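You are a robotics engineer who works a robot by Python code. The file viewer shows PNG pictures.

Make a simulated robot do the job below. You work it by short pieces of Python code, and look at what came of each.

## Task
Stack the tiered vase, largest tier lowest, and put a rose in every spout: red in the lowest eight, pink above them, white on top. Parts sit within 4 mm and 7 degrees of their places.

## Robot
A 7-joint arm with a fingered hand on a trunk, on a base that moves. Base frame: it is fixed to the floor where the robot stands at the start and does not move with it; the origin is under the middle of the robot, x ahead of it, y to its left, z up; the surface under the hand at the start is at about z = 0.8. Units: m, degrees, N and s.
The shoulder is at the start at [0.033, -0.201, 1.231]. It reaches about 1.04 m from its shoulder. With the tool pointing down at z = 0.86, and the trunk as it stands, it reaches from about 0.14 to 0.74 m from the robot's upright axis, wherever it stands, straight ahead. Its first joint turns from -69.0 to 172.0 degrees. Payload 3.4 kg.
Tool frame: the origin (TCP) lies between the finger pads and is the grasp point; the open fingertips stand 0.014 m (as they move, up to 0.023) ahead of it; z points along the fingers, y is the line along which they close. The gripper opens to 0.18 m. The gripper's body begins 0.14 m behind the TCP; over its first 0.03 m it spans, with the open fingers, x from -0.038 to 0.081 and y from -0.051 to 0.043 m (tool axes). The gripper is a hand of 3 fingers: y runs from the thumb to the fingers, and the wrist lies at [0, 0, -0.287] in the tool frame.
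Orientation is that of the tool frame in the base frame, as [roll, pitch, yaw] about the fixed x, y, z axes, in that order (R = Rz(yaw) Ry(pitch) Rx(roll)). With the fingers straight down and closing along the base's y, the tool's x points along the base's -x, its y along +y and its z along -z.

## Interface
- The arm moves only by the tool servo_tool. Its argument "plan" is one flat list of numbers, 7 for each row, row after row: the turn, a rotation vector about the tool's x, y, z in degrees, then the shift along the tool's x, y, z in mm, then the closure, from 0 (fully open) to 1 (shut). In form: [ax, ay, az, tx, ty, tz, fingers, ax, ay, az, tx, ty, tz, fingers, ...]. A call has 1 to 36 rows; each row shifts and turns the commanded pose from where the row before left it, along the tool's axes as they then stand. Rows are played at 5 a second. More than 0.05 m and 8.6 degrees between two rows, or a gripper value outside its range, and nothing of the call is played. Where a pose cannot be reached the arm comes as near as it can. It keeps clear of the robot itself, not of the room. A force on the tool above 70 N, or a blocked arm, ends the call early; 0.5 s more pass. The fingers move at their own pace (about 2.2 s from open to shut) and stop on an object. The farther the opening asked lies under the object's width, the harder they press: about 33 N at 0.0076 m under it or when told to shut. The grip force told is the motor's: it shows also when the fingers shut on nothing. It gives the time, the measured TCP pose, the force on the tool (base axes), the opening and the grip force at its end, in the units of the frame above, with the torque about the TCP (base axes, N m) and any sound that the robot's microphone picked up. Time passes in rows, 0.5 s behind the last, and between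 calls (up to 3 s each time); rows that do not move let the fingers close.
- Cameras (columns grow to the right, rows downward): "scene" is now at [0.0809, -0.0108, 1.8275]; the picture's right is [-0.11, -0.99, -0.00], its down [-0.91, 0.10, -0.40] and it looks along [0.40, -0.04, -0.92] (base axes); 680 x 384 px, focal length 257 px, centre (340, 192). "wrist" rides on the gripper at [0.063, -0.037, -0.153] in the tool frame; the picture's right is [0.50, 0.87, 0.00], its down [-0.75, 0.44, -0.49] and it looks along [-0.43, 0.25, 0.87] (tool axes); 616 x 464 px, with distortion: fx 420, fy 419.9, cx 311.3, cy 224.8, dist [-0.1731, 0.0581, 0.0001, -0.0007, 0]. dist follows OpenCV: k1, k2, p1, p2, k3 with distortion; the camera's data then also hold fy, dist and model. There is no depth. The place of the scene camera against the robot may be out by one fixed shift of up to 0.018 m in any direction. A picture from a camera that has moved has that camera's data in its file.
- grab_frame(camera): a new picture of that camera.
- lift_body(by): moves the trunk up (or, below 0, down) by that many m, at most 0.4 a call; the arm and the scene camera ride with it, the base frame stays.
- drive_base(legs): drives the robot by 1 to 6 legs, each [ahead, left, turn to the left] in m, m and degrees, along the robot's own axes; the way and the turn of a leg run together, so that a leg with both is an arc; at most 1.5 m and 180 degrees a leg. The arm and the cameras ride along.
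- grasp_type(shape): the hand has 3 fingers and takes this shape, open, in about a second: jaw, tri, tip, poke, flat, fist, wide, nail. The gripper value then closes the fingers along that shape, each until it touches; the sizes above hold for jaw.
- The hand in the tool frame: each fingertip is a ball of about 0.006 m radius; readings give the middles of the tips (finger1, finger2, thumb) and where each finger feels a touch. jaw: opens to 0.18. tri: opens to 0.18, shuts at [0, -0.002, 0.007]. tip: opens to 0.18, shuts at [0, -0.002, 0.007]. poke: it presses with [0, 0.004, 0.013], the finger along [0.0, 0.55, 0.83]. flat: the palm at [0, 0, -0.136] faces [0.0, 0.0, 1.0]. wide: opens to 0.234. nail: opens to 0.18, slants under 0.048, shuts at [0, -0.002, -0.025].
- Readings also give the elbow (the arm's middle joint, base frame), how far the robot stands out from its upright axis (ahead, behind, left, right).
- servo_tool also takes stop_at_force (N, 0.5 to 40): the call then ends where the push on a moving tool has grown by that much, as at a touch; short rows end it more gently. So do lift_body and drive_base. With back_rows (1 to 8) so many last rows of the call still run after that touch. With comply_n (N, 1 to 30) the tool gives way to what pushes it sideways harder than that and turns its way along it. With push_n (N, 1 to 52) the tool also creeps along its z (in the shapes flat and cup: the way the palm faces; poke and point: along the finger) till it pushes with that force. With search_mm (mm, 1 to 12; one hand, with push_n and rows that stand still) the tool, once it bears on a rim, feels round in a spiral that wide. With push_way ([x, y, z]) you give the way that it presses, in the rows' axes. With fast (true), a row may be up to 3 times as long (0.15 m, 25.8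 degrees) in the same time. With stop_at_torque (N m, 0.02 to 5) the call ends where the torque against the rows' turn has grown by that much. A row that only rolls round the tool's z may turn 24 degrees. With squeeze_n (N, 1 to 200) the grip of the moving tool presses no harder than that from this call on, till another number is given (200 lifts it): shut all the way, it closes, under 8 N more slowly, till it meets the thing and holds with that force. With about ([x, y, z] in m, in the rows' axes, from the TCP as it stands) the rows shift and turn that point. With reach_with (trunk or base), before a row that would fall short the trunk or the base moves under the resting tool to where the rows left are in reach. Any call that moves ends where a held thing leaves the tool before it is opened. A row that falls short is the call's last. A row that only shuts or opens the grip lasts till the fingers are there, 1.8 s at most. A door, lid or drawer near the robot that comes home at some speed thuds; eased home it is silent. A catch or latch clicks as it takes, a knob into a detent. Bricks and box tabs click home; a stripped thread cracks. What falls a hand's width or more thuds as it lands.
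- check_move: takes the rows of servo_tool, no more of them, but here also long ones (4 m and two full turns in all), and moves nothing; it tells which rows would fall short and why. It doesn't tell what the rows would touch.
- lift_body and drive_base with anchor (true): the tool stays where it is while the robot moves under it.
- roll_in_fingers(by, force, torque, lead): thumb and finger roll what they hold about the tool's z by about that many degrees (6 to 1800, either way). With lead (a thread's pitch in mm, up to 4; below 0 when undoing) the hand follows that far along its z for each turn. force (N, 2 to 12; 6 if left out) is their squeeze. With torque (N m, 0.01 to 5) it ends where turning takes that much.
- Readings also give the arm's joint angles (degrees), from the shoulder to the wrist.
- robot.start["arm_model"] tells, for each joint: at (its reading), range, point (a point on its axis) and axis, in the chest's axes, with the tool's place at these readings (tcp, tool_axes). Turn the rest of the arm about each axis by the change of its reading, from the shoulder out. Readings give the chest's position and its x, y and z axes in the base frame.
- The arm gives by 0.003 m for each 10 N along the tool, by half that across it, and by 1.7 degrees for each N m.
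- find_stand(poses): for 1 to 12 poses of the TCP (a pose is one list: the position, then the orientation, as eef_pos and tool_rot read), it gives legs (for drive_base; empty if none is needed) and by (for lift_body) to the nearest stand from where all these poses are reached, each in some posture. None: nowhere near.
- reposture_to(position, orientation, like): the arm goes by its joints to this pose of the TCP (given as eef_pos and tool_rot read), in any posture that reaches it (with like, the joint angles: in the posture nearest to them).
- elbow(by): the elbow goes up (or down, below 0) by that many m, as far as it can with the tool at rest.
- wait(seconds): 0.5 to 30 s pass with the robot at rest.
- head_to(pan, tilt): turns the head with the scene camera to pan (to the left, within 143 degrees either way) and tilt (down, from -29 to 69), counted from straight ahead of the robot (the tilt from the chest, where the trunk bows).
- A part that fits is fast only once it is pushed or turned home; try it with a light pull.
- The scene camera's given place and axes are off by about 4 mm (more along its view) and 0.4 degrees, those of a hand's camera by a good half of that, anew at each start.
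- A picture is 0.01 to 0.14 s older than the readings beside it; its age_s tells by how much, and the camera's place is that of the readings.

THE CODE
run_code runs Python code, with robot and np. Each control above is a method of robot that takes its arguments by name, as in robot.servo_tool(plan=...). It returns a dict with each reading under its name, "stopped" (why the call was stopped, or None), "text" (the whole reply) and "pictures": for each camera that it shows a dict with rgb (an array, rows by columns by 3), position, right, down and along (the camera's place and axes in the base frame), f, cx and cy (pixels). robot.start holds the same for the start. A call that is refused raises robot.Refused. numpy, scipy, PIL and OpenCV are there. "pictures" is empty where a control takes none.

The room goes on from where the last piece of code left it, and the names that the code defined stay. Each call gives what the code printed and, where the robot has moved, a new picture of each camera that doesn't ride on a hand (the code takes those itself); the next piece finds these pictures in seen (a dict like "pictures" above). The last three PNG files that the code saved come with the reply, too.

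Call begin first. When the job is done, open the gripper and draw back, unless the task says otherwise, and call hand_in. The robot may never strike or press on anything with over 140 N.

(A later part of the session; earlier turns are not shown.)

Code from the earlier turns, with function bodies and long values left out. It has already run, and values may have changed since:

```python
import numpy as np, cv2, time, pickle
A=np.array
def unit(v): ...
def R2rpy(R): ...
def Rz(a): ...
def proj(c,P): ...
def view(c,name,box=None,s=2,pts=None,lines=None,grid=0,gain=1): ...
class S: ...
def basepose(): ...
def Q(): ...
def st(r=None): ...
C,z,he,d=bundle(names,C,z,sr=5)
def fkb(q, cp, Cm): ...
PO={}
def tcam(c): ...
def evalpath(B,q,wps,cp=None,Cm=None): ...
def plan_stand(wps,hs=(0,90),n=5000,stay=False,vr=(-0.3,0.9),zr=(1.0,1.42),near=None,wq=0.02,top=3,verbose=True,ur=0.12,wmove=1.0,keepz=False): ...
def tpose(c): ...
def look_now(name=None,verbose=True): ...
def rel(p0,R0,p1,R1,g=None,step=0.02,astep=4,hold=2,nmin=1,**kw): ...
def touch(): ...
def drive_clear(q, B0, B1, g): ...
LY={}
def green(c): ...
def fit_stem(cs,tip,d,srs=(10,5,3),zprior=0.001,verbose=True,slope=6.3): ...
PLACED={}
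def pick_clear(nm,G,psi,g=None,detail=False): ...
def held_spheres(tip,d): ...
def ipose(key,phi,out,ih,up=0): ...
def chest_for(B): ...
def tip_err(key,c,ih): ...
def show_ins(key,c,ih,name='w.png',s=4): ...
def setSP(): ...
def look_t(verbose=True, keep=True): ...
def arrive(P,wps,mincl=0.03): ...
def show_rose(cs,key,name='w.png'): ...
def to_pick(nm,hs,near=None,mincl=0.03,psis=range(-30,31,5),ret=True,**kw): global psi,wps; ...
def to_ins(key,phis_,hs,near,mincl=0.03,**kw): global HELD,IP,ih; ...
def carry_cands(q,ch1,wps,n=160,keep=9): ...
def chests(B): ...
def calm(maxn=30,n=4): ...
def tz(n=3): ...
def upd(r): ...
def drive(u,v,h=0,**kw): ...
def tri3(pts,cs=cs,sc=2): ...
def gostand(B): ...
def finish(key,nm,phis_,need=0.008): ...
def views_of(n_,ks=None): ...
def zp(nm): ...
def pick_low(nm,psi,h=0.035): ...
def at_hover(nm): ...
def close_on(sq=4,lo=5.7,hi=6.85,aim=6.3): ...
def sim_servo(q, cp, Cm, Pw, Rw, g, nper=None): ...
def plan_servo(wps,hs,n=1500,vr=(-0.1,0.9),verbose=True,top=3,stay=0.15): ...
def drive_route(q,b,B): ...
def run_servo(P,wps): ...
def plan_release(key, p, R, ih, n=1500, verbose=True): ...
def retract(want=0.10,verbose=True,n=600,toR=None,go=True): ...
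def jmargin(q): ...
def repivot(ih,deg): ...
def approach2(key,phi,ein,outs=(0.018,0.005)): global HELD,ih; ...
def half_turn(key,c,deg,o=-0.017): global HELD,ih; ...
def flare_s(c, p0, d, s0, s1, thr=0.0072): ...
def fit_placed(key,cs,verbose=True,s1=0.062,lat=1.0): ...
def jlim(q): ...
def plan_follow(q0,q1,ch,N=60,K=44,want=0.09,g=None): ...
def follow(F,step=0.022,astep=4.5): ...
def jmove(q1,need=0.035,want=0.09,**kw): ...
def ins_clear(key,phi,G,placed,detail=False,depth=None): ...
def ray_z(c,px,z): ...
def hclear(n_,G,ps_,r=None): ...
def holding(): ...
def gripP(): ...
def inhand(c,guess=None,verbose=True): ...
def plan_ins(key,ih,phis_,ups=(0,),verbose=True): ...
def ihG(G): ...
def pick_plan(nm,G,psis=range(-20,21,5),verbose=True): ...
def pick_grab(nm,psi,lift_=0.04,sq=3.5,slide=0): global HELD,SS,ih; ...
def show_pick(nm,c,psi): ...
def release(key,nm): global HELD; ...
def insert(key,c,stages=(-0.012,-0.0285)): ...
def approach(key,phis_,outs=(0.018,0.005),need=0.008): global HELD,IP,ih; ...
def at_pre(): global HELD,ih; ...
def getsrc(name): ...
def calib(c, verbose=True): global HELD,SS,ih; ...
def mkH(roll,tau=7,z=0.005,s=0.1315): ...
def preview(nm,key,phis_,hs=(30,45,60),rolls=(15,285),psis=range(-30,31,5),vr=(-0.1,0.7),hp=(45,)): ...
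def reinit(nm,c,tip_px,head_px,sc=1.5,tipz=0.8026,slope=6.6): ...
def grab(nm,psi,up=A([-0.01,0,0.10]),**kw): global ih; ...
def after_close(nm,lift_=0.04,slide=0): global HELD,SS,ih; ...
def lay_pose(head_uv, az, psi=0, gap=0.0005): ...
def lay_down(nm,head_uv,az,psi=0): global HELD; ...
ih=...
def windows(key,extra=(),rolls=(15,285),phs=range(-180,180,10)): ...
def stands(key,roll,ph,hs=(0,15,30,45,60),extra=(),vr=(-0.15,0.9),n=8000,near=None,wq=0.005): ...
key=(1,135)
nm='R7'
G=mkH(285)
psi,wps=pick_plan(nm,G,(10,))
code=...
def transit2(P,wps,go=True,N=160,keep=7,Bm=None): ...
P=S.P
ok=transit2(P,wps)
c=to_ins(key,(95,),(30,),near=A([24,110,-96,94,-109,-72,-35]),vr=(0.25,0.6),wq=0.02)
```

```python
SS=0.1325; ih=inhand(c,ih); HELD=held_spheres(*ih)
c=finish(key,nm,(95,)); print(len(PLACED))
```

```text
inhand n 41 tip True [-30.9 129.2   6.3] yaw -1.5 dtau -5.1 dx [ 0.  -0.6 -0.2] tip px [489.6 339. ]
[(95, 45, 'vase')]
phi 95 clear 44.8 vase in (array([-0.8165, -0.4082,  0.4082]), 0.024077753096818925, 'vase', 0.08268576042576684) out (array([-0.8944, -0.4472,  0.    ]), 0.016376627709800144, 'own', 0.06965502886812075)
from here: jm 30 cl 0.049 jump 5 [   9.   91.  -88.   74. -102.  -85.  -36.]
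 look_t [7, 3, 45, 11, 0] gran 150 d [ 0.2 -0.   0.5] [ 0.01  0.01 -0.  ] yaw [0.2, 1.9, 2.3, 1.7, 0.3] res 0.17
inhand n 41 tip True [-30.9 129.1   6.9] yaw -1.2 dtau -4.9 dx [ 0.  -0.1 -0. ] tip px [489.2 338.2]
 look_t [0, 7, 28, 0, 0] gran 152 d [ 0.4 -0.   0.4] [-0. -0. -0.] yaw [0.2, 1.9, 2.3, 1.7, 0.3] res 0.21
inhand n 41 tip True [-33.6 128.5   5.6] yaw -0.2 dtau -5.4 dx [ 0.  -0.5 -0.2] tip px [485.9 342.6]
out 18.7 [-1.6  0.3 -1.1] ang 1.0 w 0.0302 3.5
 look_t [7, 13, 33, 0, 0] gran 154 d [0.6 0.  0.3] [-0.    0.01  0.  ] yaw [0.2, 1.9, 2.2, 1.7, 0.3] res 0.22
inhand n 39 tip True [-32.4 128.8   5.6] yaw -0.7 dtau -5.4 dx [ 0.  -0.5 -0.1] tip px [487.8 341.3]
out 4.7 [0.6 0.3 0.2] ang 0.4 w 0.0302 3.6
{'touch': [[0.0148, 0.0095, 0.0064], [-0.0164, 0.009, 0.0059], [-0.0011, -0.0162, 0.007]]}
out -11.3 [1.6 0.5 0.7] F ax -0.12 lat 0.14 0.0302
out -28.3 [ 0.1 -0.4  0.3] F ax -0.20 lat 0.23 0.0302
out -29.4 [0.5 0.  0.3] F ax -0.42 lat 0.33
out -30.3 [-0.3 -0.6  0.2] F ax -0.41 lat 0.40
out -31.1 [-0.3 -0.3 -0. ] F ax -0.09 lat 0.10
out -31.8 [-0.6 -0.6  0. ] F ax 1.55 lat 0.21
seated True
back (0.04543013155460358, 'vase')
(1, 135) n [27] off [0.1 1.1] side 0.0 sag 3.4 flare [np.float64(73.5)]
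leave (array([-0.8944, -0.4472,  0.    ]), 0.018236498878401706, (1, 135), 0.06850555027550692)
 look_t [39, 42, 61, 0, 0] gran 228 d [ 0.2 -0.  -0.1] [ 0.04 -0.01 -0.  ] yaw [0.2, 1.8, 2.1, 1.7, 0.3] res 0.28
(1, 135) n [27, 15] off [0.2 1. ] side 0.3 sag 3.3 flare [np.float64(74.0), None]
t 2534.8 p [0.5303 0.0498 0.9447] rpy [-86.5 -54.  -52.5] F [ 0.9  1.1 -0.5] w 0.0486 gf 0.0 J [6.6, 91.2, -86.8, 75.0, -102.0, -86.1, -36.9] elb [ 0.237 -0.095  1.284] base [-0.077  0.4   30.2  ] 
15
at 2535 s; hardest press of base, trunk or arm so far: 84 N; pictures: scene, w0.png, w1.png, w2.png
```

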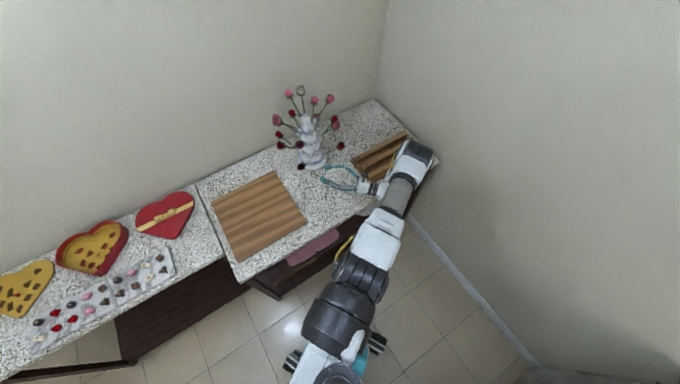

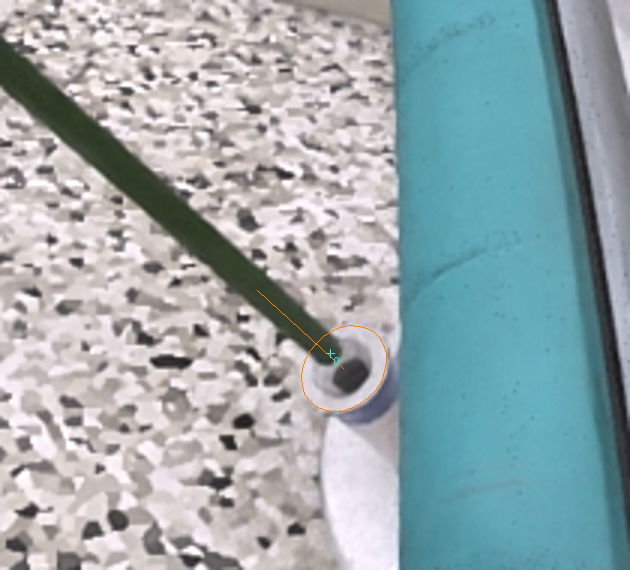

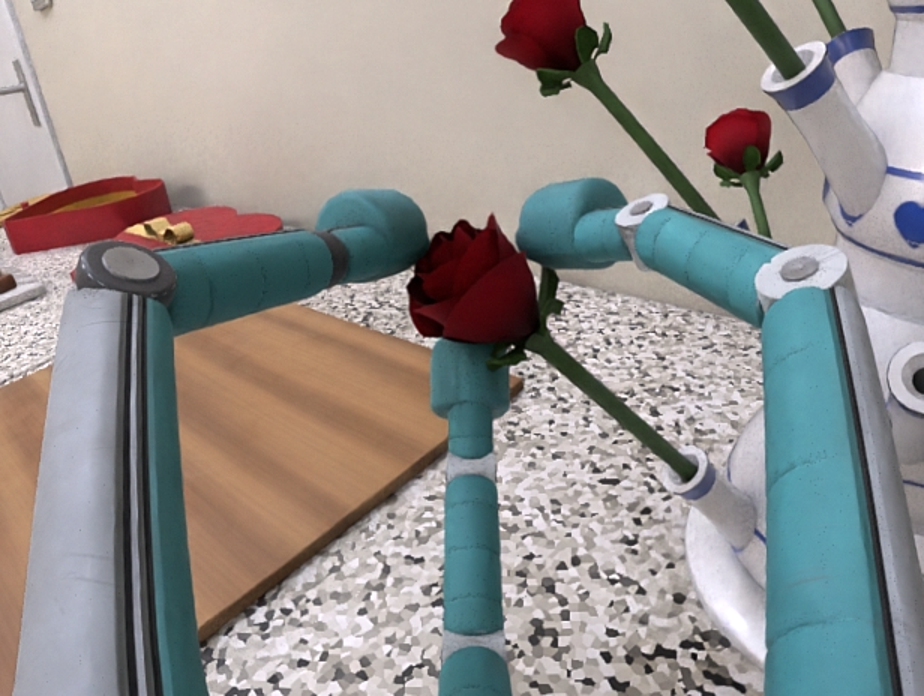

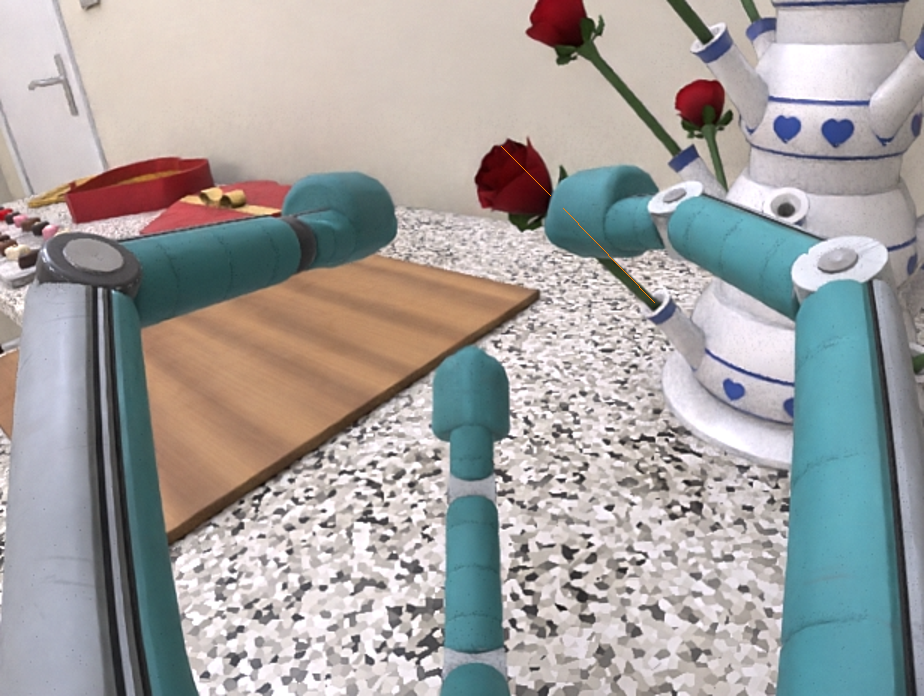

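```python
print(getsrc('fit_stem'))
cs=[C[k] for k in ('p8a','p8b','p8e')]
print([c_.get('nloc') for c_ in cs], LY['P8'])
fs=fit_stem(cs,*LY['P8'],srs=(14,8,4,3))
if fs is not None: print([flare_s(c_,*fs,0.09,0.12) for c_ in cs], fs[0]+fs[1]*0.133)
view(C['p8a'],'w0.png',s=1.5,gain=1.3); view(C['p8c'],'w1.png',s=1.5,gain=1.3)
```

```text
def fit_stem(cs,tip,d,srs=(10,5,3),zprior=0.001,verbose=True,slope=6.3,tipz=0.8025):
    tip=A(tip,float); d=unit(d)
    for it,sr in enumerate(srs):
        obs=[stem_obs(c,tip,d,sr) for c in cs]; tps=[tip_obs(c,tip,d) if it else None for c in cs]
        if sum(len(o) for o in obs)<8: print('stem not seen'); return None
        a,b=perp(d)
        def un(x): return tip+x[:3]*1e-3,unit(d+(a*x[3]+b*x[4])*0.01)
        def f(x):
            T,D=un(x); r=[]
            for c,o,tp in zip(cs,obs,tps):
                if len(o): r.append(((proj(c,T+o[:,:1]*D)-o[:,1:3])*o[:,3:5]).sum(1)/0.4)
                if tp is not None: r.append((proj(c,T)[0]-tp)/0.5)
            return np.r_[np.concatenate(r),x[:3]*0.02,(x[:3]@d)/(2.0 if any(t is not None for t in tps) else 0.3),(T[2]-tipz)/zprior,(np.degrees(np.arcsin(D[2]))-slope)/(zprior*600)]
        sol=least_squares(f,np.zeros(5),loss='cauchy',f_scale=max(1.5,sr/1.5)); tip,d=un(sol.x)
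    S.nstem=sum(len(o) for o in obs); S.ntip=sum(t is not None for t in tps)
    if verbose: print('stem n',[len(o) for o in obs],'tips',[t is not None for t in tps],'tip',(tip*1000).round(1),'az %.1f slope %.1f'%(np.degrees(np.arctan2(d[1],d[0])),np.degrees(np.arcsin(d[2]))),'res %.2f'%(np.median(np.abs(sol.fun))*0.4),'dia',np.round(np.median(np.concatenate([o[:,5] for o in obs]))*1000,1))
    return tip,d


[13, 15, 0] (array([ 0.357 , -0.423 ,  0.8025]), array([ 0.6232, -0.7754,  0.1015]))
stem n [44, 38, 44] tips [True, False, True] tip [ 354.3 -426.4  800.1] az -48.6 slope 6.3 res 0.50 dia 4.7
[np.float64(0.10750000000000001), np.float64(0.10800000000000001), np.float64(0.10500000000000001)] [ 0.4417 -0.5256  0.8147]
at 2535 s; hardest press of base, trunk or arm so far: 84 N; pictures: w0.png, w1.png
```

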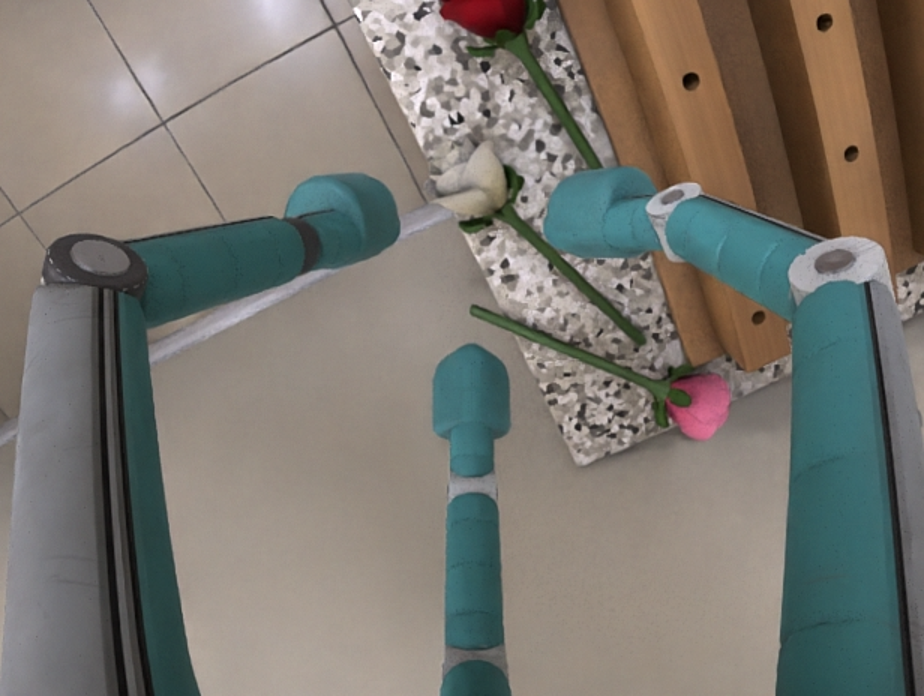

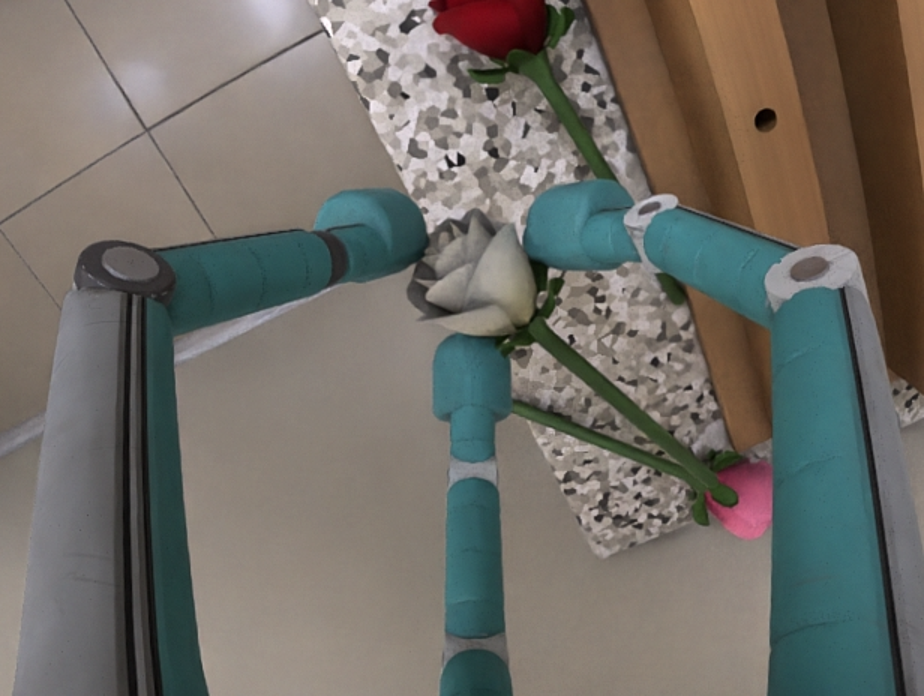

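```python
LY['P8']=fs
key=(2,180); nm='R8'; G=mkH(15)
print({k:round(v*1000,1) for k,v in pick_clear(nm,G,-14,detail=True).items() if v<0.03})
psi,wps=pick_plan(nm,G,(-14,))
for h in (30,45): P=plan_stand(wps,hs=(h,),keepz=True,near=Q(),top=2,wq=0.02,vr=(-0.1,0.6))
for h in (30,45): stands(key,15,110,hs=(h,))
stands(key,15,105,hs=(30,45)); stands(key,15,115,hs=(30,45))
```

```text
{'table': 10.3, 'rack': 4.9, 'head': 5.2}
R8 roll 15 psi -14 clear 4.9 rack hover sweep (0.028866589662584555, 'rack')
B [ 0.008  0.428 30.     1.312] q0 [ -27.  114.  -93.   71. -123.  -55. -124.] q1 [ -30.  103.  -79.   63. -130.  -45. -119.] jm 33 cl 0.140 jump 4 sc 49.6
B [ 0.025  0.433 30.     1.312] q0 [ -26.  113.  -96.   71. -121.  -57. -126.] q1 [ -29.  103.  -82.   63. -128.  -46. -121.] jm 34 cl 0.140 jump 4 sc 49.5
B [-0.055  0.38  45.     1.312] q0 [ -29.  105. -113.   70. -103.  -67. -127.] q1 [ -27.   96. -103.   61. -108.  -55. -123.] jm 34 cl 0.143 jump 3 sc 49.3
B [-0.094  0.392 45.     1.312] q0 [ -26.  104. -112.   63. -108.  -65. -120.] q1 [ -24.   95. -102.   53. -115.  -54. -114.] jm 35 cl 0.143 jump 3 sc 49.3
(2, 180) 15 110 22 B [ 0.025  0.11  30.     1.312] q0 [  29.  102.  -94.  105. -133.  -77. -128.] q1 [  26.   95.  -92.   87. -133.  -84. -121.] jm 28 cl 0.060 jump 4 sc 47.8
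B [ 0.025  0.109 30.     1.312] q0 [  28.  102.  -93.  105. -133.  -77. -128.] q1 [  26.   95.  -91.   87. -133.  -84. -121.] jm 28 cl 0.060 jump 4 sc 47.8
(2, 180) 15 110 22 B [-0.099  0.    45.     1.312] q0 [  16.  101.  -84.   99. -117.  -78. -131.] q1 [  13.   95.  -82.   82. -118.  -85. -122.] jm 30 cl 0.060 jump 4 sc 49.6
B [-0.089  0.005 45.     1.312] q0 [  18.  102.  -87.  101. -117.  -79. -132.] q1 [  15.   95.  -85.   83. -118.  -86. -123.] jm 29 cl 0.060 jump 4 sc 48.7
(2, 180) 15 105 25 B [-0.094  0.016 45.     1.312] q0 [  26.  104.  -90.   98. -124.  -75. -125.] q1 [  22.   97.  -89.   80. -125.  -84. -118.] jm 31 cl 0.065 jump 4 sc 50.3
B [-0.102  0.012 45.     1.312] q0 [  26.  104.  -89.   98. -124.  -75. -124.] q1 [  22.   96.  -88.   79. -125.  -83. -117.] jm 31 cl 0.062 jump 4 sc 50.3
(2, 180) 15 115 16 B [ 0.025  0.088 30.     1.312] q0 [  16.   99.  -85.  107. -126.  -79. -135.] q1 [  15.   97.  -81.   95. -127.  -83. -125.] jm 32 cl 0.043 jump 4 sc 45.5
B [ 0.025  0.086 30.     1.312] q0 [  16.   99.  -85.  107. -126.  -79. -135.] q1 [  16.   97.  -81.   95. -127.  -82. -125.] jm 33 cl 0.043 jump 4 sc 45.5
at 2535 s; hardest press of base, trunk or arm so far: 84 N; pictures: none, as the robot has not moved
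```

```python
retract()
c=to_pick(nm,(30,),near=A([-20,112,-95,71,-121,-57,-124]),wq=0.03,vr=(0.2,0.55),psis=(-14,),ret=False); st()
if c is not None: print('flare',flare_s(c,*LY[nm],0.09,0.12))
```

```text
retract [-0.04  0.07  0.13] [-0.  0. -0.] sweep 0.069 end 0.118 drive 0.118 [   8.  111.  -85.  106. -100.  -82.  -48.]
R8 roll 15 psi -14 clear 4.9 rack hover sweep (0.028866589662584555, 'rack')
B [ 0.025  0.436 30.     1.311] q [ -24.  113.  -97.   70. -123.  -56. -125.] [ -26.  102.  -84.   62. -129.  -46. -120.] jm 34 cl 0.140
transit via [-0.08  0.4  30.2 ] [-0.08 -0.01  0.09 -6.8 ] [ -19.  119. -116.   77. -117.  -66. -129.] clearance 0.113  drive 0.135
 follow: cl 0.111 jm 26 dev 1 jump 2 [ -20.  119. -116.   77. -116.  -66. -129.]
from here: jm 28 cl 0.135 jump 4 [ -29.  104.  -82.   62. -129.  -47. -120.]
t 2555.9 p [ 0.3915 -0.3002  0.9317] rpy [166.7   3.5 114. ] F [0.1 0.6 0.9] w 0.0486 gf 0.1 J [-24.4, 114.3, -97.5, 70.4, -122.3, -56.9, -125.1] elb [ 0.37  -0.014  1.424] base [ 0.023  0.436 30.2  ] 
loc n 95 d [0.5 1.9 0.1] [ 0.   -0.03  0.03] res px 0.05
stem n [34] tips [True] tip [ 443.7 -423.1  804.1] az 101.4 slope 6.7 res 0.09 dia 4.4
R8 shift 1.2 mm, 0.1 deg
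loc n 31 d [-0.3 -0.2  0.3] [-0.06 -0.08  0.02] res px 0.06
stem n [44] tips [True] tip [ 443.3 -423.2  804.1] az 101.3 slope 6.7 res 0.14 dia 4.2
R8 shift 0.3 mm, 0.0 deg
{'table': 10.3, 'rack': 5.5, 'head': 5.2}
t 2560.7 p [ 0.4093 -0.296   0.8583] rpy [166.7   3.5 114. ] F [-0.1  0.3 -0.5] w 0.0439 gf 0.1 J [-25.8, 107.6, -89.3, 66.2, -125.3, -49.8, -123.0] elb [ 0.363 -0.035  1.383] base [ 0.023  0.436 30.2  ] 
flare 0.10500000000000001
at 2561 s; hardest press of base, trunk or arm so far: 84 N; pictures: scene, w.png
```

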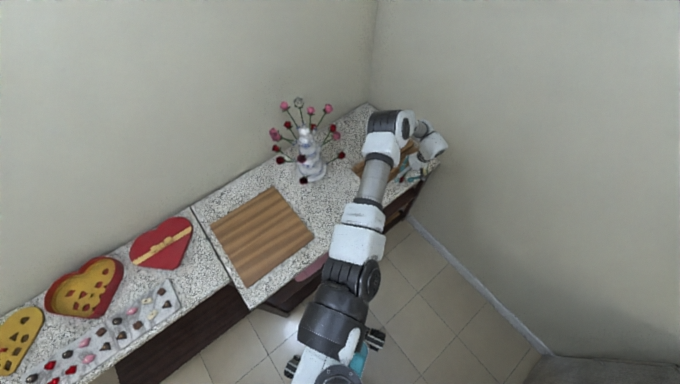

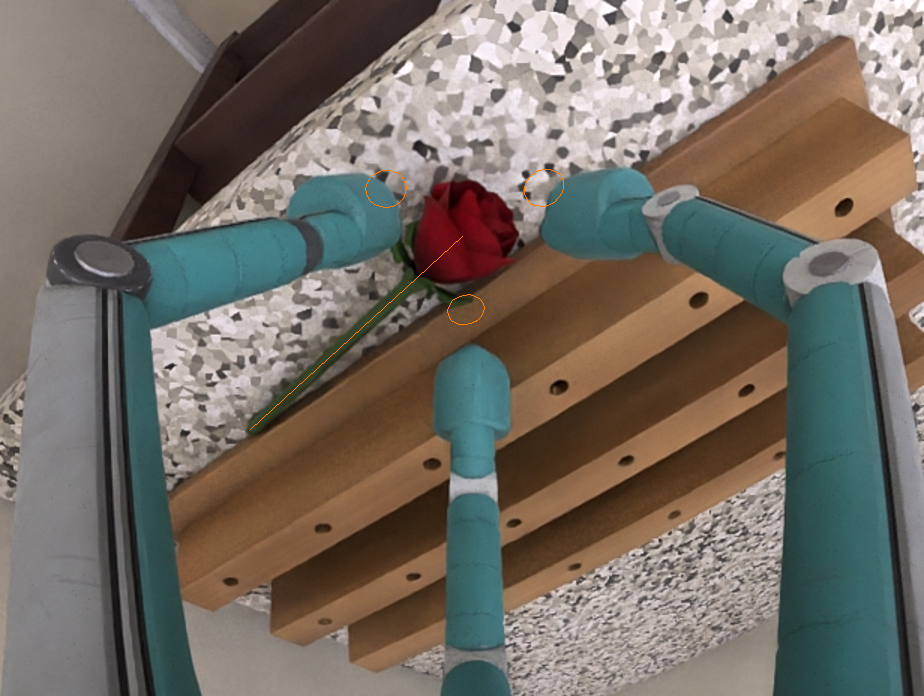

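```python
G['s']=0.132
grab(nm,psi,up=A([-0.01,0.0,0.10]),slide=A([-0.008,0.005,0.008]))
```

```text
at head [-0.7 -1.9 -0.4] [0.17 0.25 0.24]
at head [-1.5 -0.5  0.7] [-0.22 -0.07 -0.3 ]
at head [ 1.6  0.8 -1.8] [ 0.28 -0.31  0.16]
 grasp z 7.22 contacts 3.0 w 0.0308 gf 3.1 {'touch': [[0.0124, 0.0097, 0.0082], [-0.0161, 0.0088, 0.007], [0.0001, -0.0164, 0.0066]]} [[17.9, 10.4, 6.7], [-20.2, 11.1, 8.2], [0.2, -22.6, 6.5]]
stem n [44] tips [True] tip [ 440.7 -421.   804.1] az 100.2 slope 6.7 res 0.14 dia 4.3
s 0.1295 centre [ 0.1 -1.   3.2]
inhand n 41 tip True [-124.3  -32.9   20.3] yaw -0.7 dtau 0.5 dx [-0.  -0.3  0.1] tip px [154.3 323.7]
w 0.0315 {'touch': [[0.0146, 0.0086, 0.0065], [-0.0148, 0.0095, 0.0071], [0.0002, -0.0169, 0.0072]]}
picked True
inhand n 41 tip True [-123.9  -35.7   17.8] yaw 0.5 dtau -0.6 dx [ 0.  -0.2  0.1] tip px [148.6 324.3]
t 2574.6 p [ 0.4002 -0.2886  0.9754] rpy [166.4   3.3 114.3] F [ 0.3  0.7 -0.8] w 0.0314 gf 2.8 J [-24.5, 119.6, -98.6, 73.6, -123.3, -59.5, -124.1] elb [0.374 0.004 1.453] base [ 0.023  0.436 30.2  ] 
inhand n 41 tip True [-125.3  -35.7   19.2] yaw 0.3 dtau -0.0 dx [ 0.  -0.2  0.1] tip px [148.7 324.3]
calib s 0.1295 -> 0.1311
at 2575 s; hardest press of base, trunk or arm so far: 84 N; pictures: scene, w.png
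```

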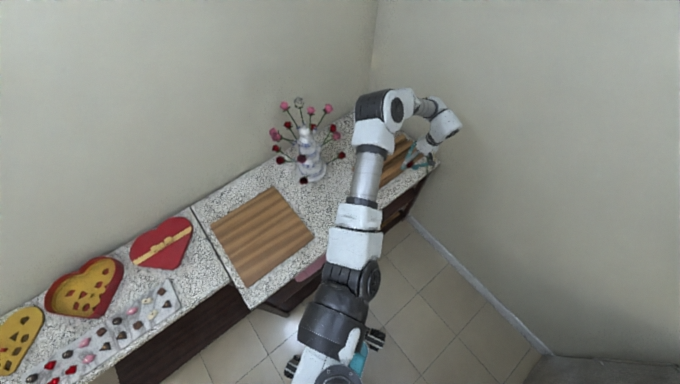

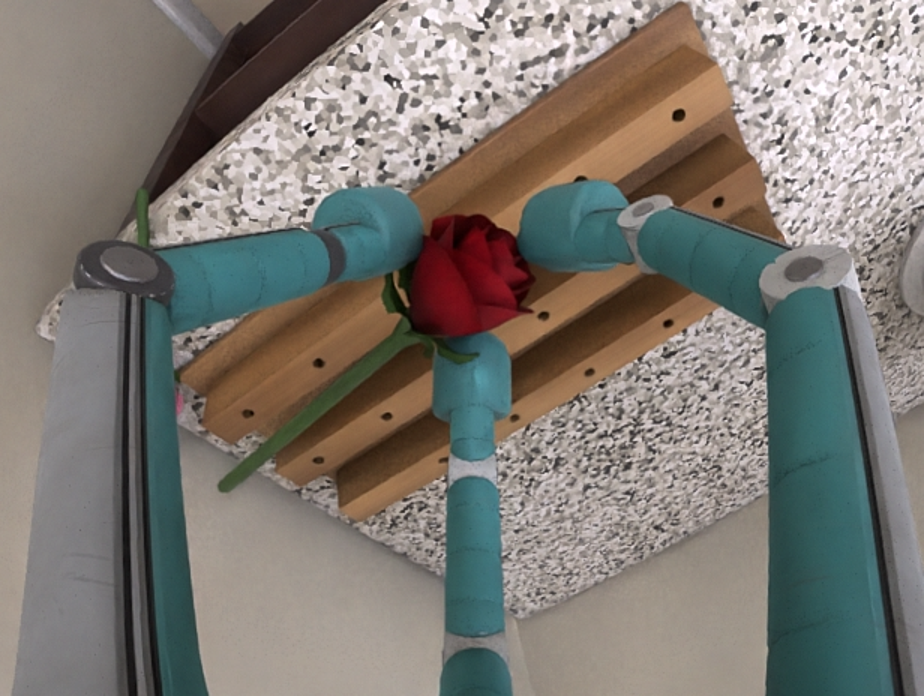

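```python
S.Pc=A([0,0,0.005]); SS=0.1322; c=look_now(verbose=False); ih=inhand(c,ih); calib(c); print(tz(4))
plan_ins(key,ih,(95,100,105,110,115))
c=to_ins(key,(105,),(30,),near=A([29,102,-94,105,-133,-77,-128]),vr=(0.0,0.35),wq=0.02)
if c is not None: calib(c)
```

```text
inhand n 41 tip True [-126.4  -35.7   20. ] yaw 0.5 dtau -0.6 dx [ 0.  -0.5  0.2] tip px [148.5 324.4]
inhand n 41 tip True [-126.4  -35.7   20. ] yaw 0.5 dtau -0.6 dx [ 0.  -0.5  0.2] tip px [148.5 324.4]
calib s 0.1322 -> 0.1322
(np.float64(7.241666666666667), np.float64(3.0))
[(95, 14, '(3, 225)'), (100, 19, '(3, 225)'), (105, 24, '(3, 225)'), (110, 22, '(1, 225)'), (115, 16, '(1, 225)')]
phi 105 clear 23.7 (3, 225) in (array([-0.8944, -0.4472,  0.    ]), 0.024788106352090836, 'vase', 0.08728498375352453) out (array([-0.7071, -0.7071,  0.    ]), 0.019332456356634598, 'own', 0.07611145096306629)
phi 105 clear 23.7 [-0.89 -0.45  0.  ] [-0.71 -0.71  0.  ]
B [ 0.025  0.168 30.     1.303] q [   7.  106.  -78.   97. -134.  -88. -125.] [   4.   97.  -73.   78. -136.  -94. -116.] jm 21 cl 0.074
transit via [-0.18  0.55 30.2 ] [-0.09  0.06  0.02 -1.88] [   5.  110.  -85.  117. -132.  -83. -143.] clearance 0.095  drive 0.109
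 follow: cl 0.107 jm 27 dev 1 jump 2 [   4.  110.  -84.  117. -132.  -83. -143.]
from here: jm 21 cl 0.074 jump 5 [   4.   97.  -72.   78. -136.  -93. -116.]
t 2608.3 p [ 0.479  -0.0529  1.0486] rpy [ 84.5 -35.8 169.2] F [0.  0.3 0.6] w 0.0309 gf 3.6 J [7.0, 106.0, -77.7, 96.8, -134.1, -87.8, -124.7] elb [ 0.323 -0.322  1.381] base [ 0.018  0.168 29.8  ] 
 look_t [26, 69, 85, 16, 25] gran 56 d [ 0.6 -0.1  0.2] [ 0.    0.01 -0.02] yaw [0.2, 1.8, 1.3, 1.5, 0.3] res 0.3
inhand n 26 tip False [-126.9  -34.7   18.6] yaw 0.2 dtau -1.1 dx [-0.  -0.2  0.1] tip px None
0.0311 3.2 {'touch': [[0.0148, 0.0093, 0.0071], [-0.0161, 0.0086, 0.0067], [0.0003, -0.0178, 0.006]]}
check the rose
at 2609 s; hardest press of base, trunk or arm so far: 84 N; pictures: scene, w.png
```

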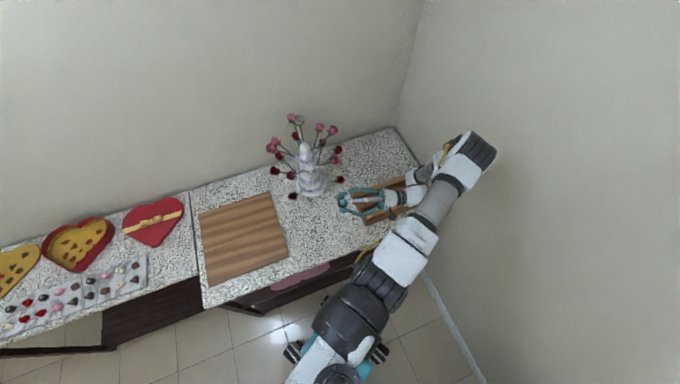

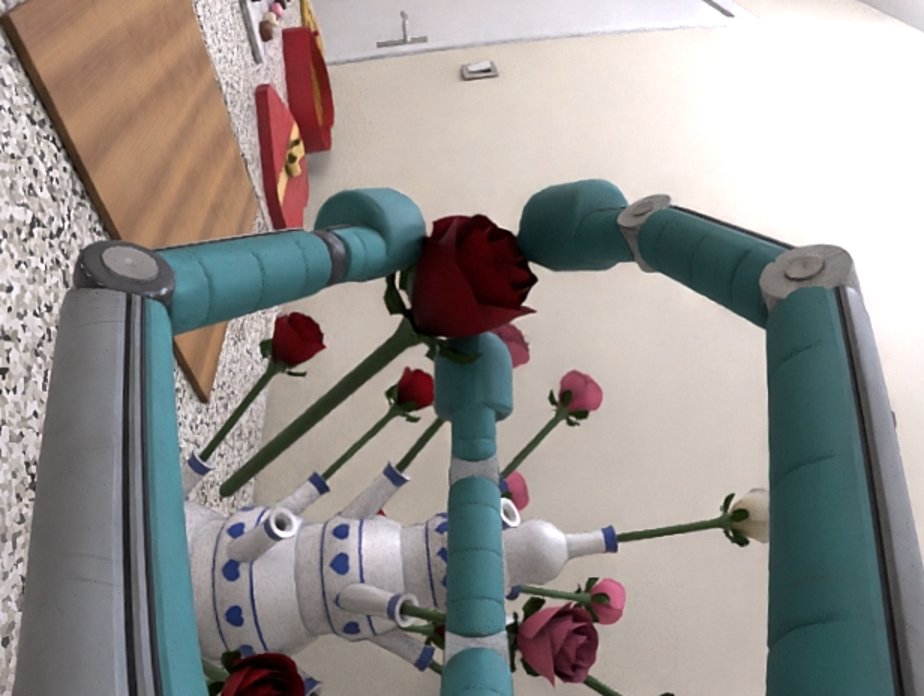

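```python
print(getsrc('green'))
c=S.c; t=tcam(c); g_=green(t); uv=proj(t,ih[0]+ih[1]*np.arange(-0.004,0.09,0.006)[:,None])
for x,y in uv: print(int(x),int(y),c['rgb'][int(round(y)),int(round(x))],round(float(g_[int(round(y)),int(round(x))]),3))
view(c,'w.png',box=(120,260,220,350),s=7,gain=2.0)
```

```text
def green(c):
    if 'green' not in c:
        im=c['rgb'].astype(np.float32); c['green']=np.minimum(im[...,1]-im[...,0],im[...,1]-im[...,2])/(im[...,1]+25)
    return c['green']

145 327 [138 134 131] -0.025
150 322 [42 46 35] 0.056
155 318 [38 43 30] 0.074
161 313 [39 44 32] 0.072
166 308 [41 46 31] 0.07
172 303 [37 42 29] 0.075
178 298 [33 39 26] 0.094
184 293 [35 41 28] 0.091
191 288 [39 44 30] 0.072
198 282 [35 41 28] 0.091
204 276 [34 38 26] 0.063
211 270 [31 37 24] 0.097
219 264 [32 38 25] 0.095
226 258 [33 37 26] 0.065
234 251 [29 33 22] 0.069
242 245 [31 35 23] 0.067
at 2609 s; hardest press of base, trunk or arm so far: 84 N; pictures: w.png
```

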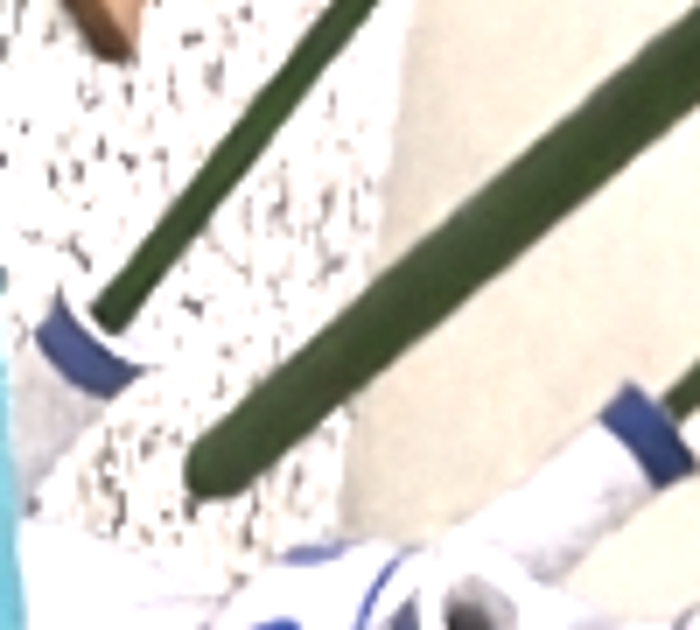

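```python
code='''
GG=1.0
def green(c):
    if c.get('gg')!=GG:
        im=c['rgb'].astype(np.float32); c['green']=GG*np.minimum(im[...,1]-im[...,0]+(GG>1),im[...,1]-im[...,2])/(im[...,1]+25); c['gg']=GG
    return c['green']
'''
exec(code); open('lib2.py','a').write(code); GG=1.5
i2=inhand(c,ih)
if S.tipseen:
    ih=i2; c=approach(key,(105,),outs=(0.018,0.005)); print(touch()); st()
    if c is not None: view(c,'w1.png',s=1.5,gain=1.3); print('flare',flare_s(tcam(c),*ih,0.085,0.125))
```

```text
inhand n 41 tip True [-126.8  -34.8   18.4] yaw 0.2 dtau -1.2 dx [-0.  -0.3  0.1] tip px [148.9 327.6]
[(105, 23, '(3, 225)')]
phi 105 clear 23.4 (3, 225) in (array([-0.8944, -0.4472,  0.    ]), 0.02487049114704132, 'vase', 0.08738751385354639) out (array([-0.7071, -0.7071,  0.    ]), 0.01937432230146462, 'own', 0.07271622615105713)
from here: jm 20 cl 0.071 jump 4 [   4.   96.  -72.   76. -136.  -94. -114.]
 look_t [8, 54, 72, 25, 25] gran 31 d [-0.5 -0.2  0.8] [-0.02  0.16 -0.01] yaw [0.2, 1.9, 1.3, 1.8, 0.3] res 0.35
inhand n 41 tip True [-125.4  -39.8   17.7] yaw 2.5 dtau -1.5 dx [ 0.  -0.2  0.1] tip px [141.  323.2]
 look_t [7, 24, 67, 16, 26] gran 24 d [-0.3 -0.5  0.9] [ 0.02  0.05 -0.03] yaw [0.2, 2.8, 1.3, 1.8, 0.3] res 0.39
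inhand n 41 tip True [-126.7  -35.7   17.8] yaw 0.6 dtau -1.5 dx [ 0.  -0.3  0.1] tip px [147.3 327.4]
out 19.2 [2.4 1.2 2.1] ang 2.2 w 0.0319 3.6
 look_t [9, 31, 73, 56, 26] gran 25 d [-0.2 -0.3  0.6] [0.02 0.11 0.01] yaw [-1.2, 2.3, 1.1, 1.9, 0.3] res 0.38
inhand n 41 tip True [-126.5  -36.6   16.8] yaw 1.2 dtau -1.9 dx [-0.   0.1 -0. ] tip px [145.2 327.8]
out 4.5 [ 0.2 -3.   0. ] ang 0.7 w 0.0313 3.3
{'touch': [[0.0136, 0.0109, 0.0083], [-0.0162, 0.0089, 0.0071], [0.0004, -0.017, 0.0066]]}
t 2616.3 p [ 0.5909 -0.0045  1.0379] rpy [ 83.8 -35.6 171.2] F [-0.3  0.4 -0.2] w 0.0313 gf 3.3 J [12.2, 96.4, -62.6, 85.8, -141.3, -76.9, -108.2] elb [ 0.34  -0.32   1.322] base [ 0.018  0.168 29.8  ] 
flare 0.09650000000000002
at 2616 s; hardest press of base, trunk or arm so far: 84 N; pictures: scene, w.png, w1.png
```

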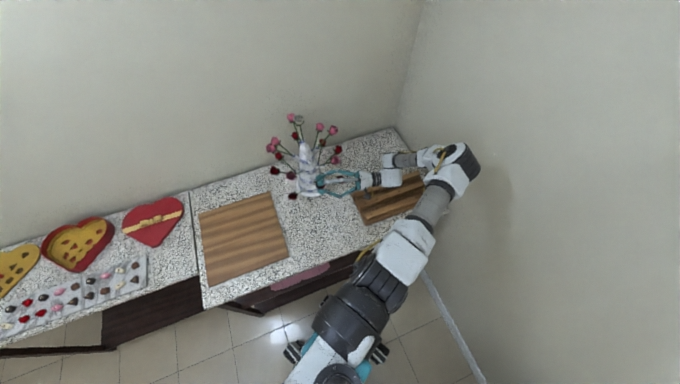

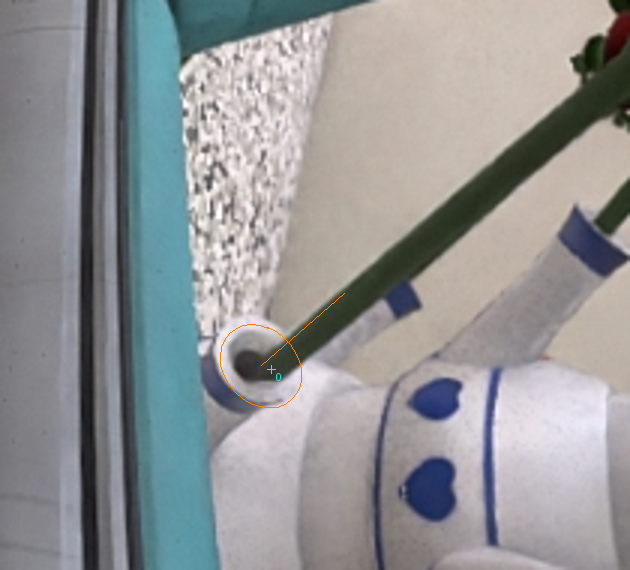

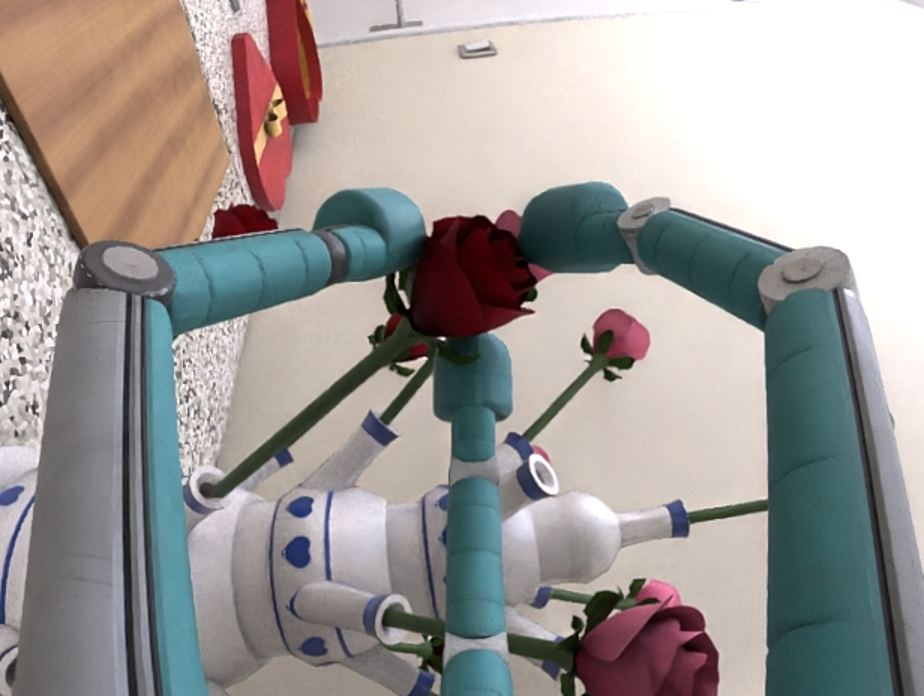

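```python
PO[2]=(PO[2][0],Rz(1.2-R2rpy(PO[2][1])[2])@PO[2][1]); PO[1]=(PO[1][0],Rz(0.2-R2rpy(PO[1][1])[2])@PO[1][1]); setSP()
tm=A([-0.1263,-0.0370,0.0175]); ih=(tm,unit(S.Pc-tm))
for i in range(2):
    rel(*tpose(c),*ipose(key,105,0.004,ih),step=0.002,stop_at_force=2); c=look_t(False,keep=False); i2=inhand(c,ih); e=tip_err(key,c,i2); print(round(e[0]*1000,1),(e[1]*1000).round(1))
    if np.linalg.norm(e[1])<0.002: break
show_ins(key,c,i2,'w0.png',s=3)
```

```text
inhand n 41 tip True [-126.5  -36.8   16.5] yaw 1.4 dtau -1.9 dx [-0.   0.6 -0.2] tip px [144.8 328.1]
4.6 [-1.1 -0.3 -0.9]
at 2618 s; hardest press of base, trunk or arm so far: 84 N; pictures: scene, w0.png
```

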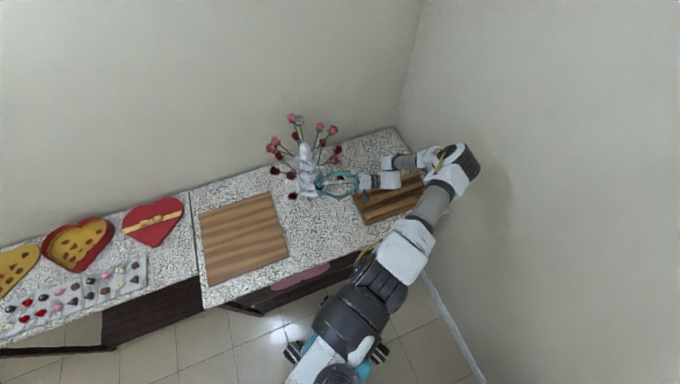

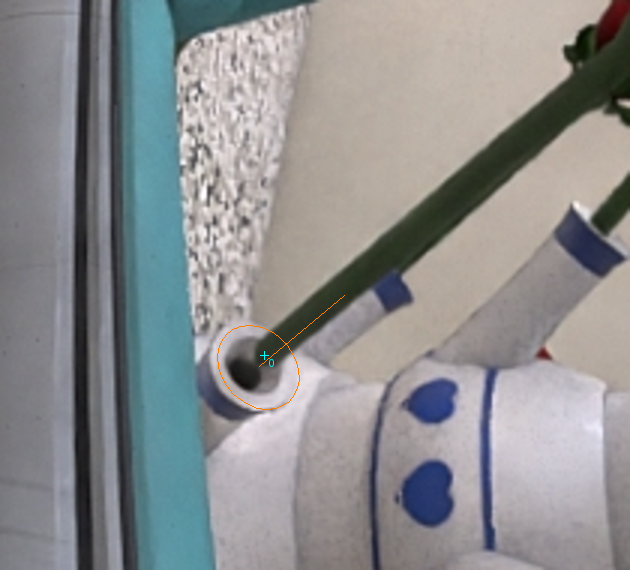

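```python
_lt=look_t
def look_t(verbose=True,keep=False): return _lt(verbose,keep)
ok=insert(key,c); c=S.c; view(c,'w1.png',s=1.5,gain=1.3); print('seated',ok); look_t=_lt
if ok: c=release(key,nm); st(); show_rose(S.c,key,'w2.png'); print(len(PLACED))
GG=1.0
```

```text
out -12.6 [ 0.3 -0.3  0.2] F ax 0.09 lat 0.47 0.0312
out -28.8 [0.6 0.6 0.5] F ax -0.02 lat 0.18 0.0312
out -29.7 [0.7 0.4 0.6] F ax -0.23 lat 0.50
out -29.4 [-0.5 -1.4 -0.5] F ax 1.59 lat 0.22
seated True
back (0.026522713235113994, (3, 225))
(2, 180) n [27] off [0.  0.7] side 0.1 sag 2.0 flare [np.float64(73.0)]
leave (array([-0.7071, -0.7071,  0.    ]), 0.017688603786351943, (2, 180), 0.07202059689896198)
 look_t [88, 49, 56, 73, 24] gran 65 d [0.2 0.1 0.2] [ 0.    0.05 -0.  ] yaw [-0.3, 1.4, 1.5, 2.1, 0.3] res 0.31
(2, 180) n [27, 7] off [0.1 0.8] side 0.1 sag 2.1 flare [np.float64(73.0), None]
t 2635.4 p [ 0.5337 -0.0992  1.0074] rpy [ 83.4 -34.6 170. ] F [ 0.  -0.6  0.6] w 0.0487 gf 0.0 J [4.0, 96.5, -71.9, 77.6, -135.8, -93.8, -116.9] elb [ 0.334 -0.323  1.318] base [ 0.018  0.168 29.8  ] 
16
at 2635 s; hardest press of base, trunk or arm so far: 84 N; pictures: scene, w1.png, w2.png
```

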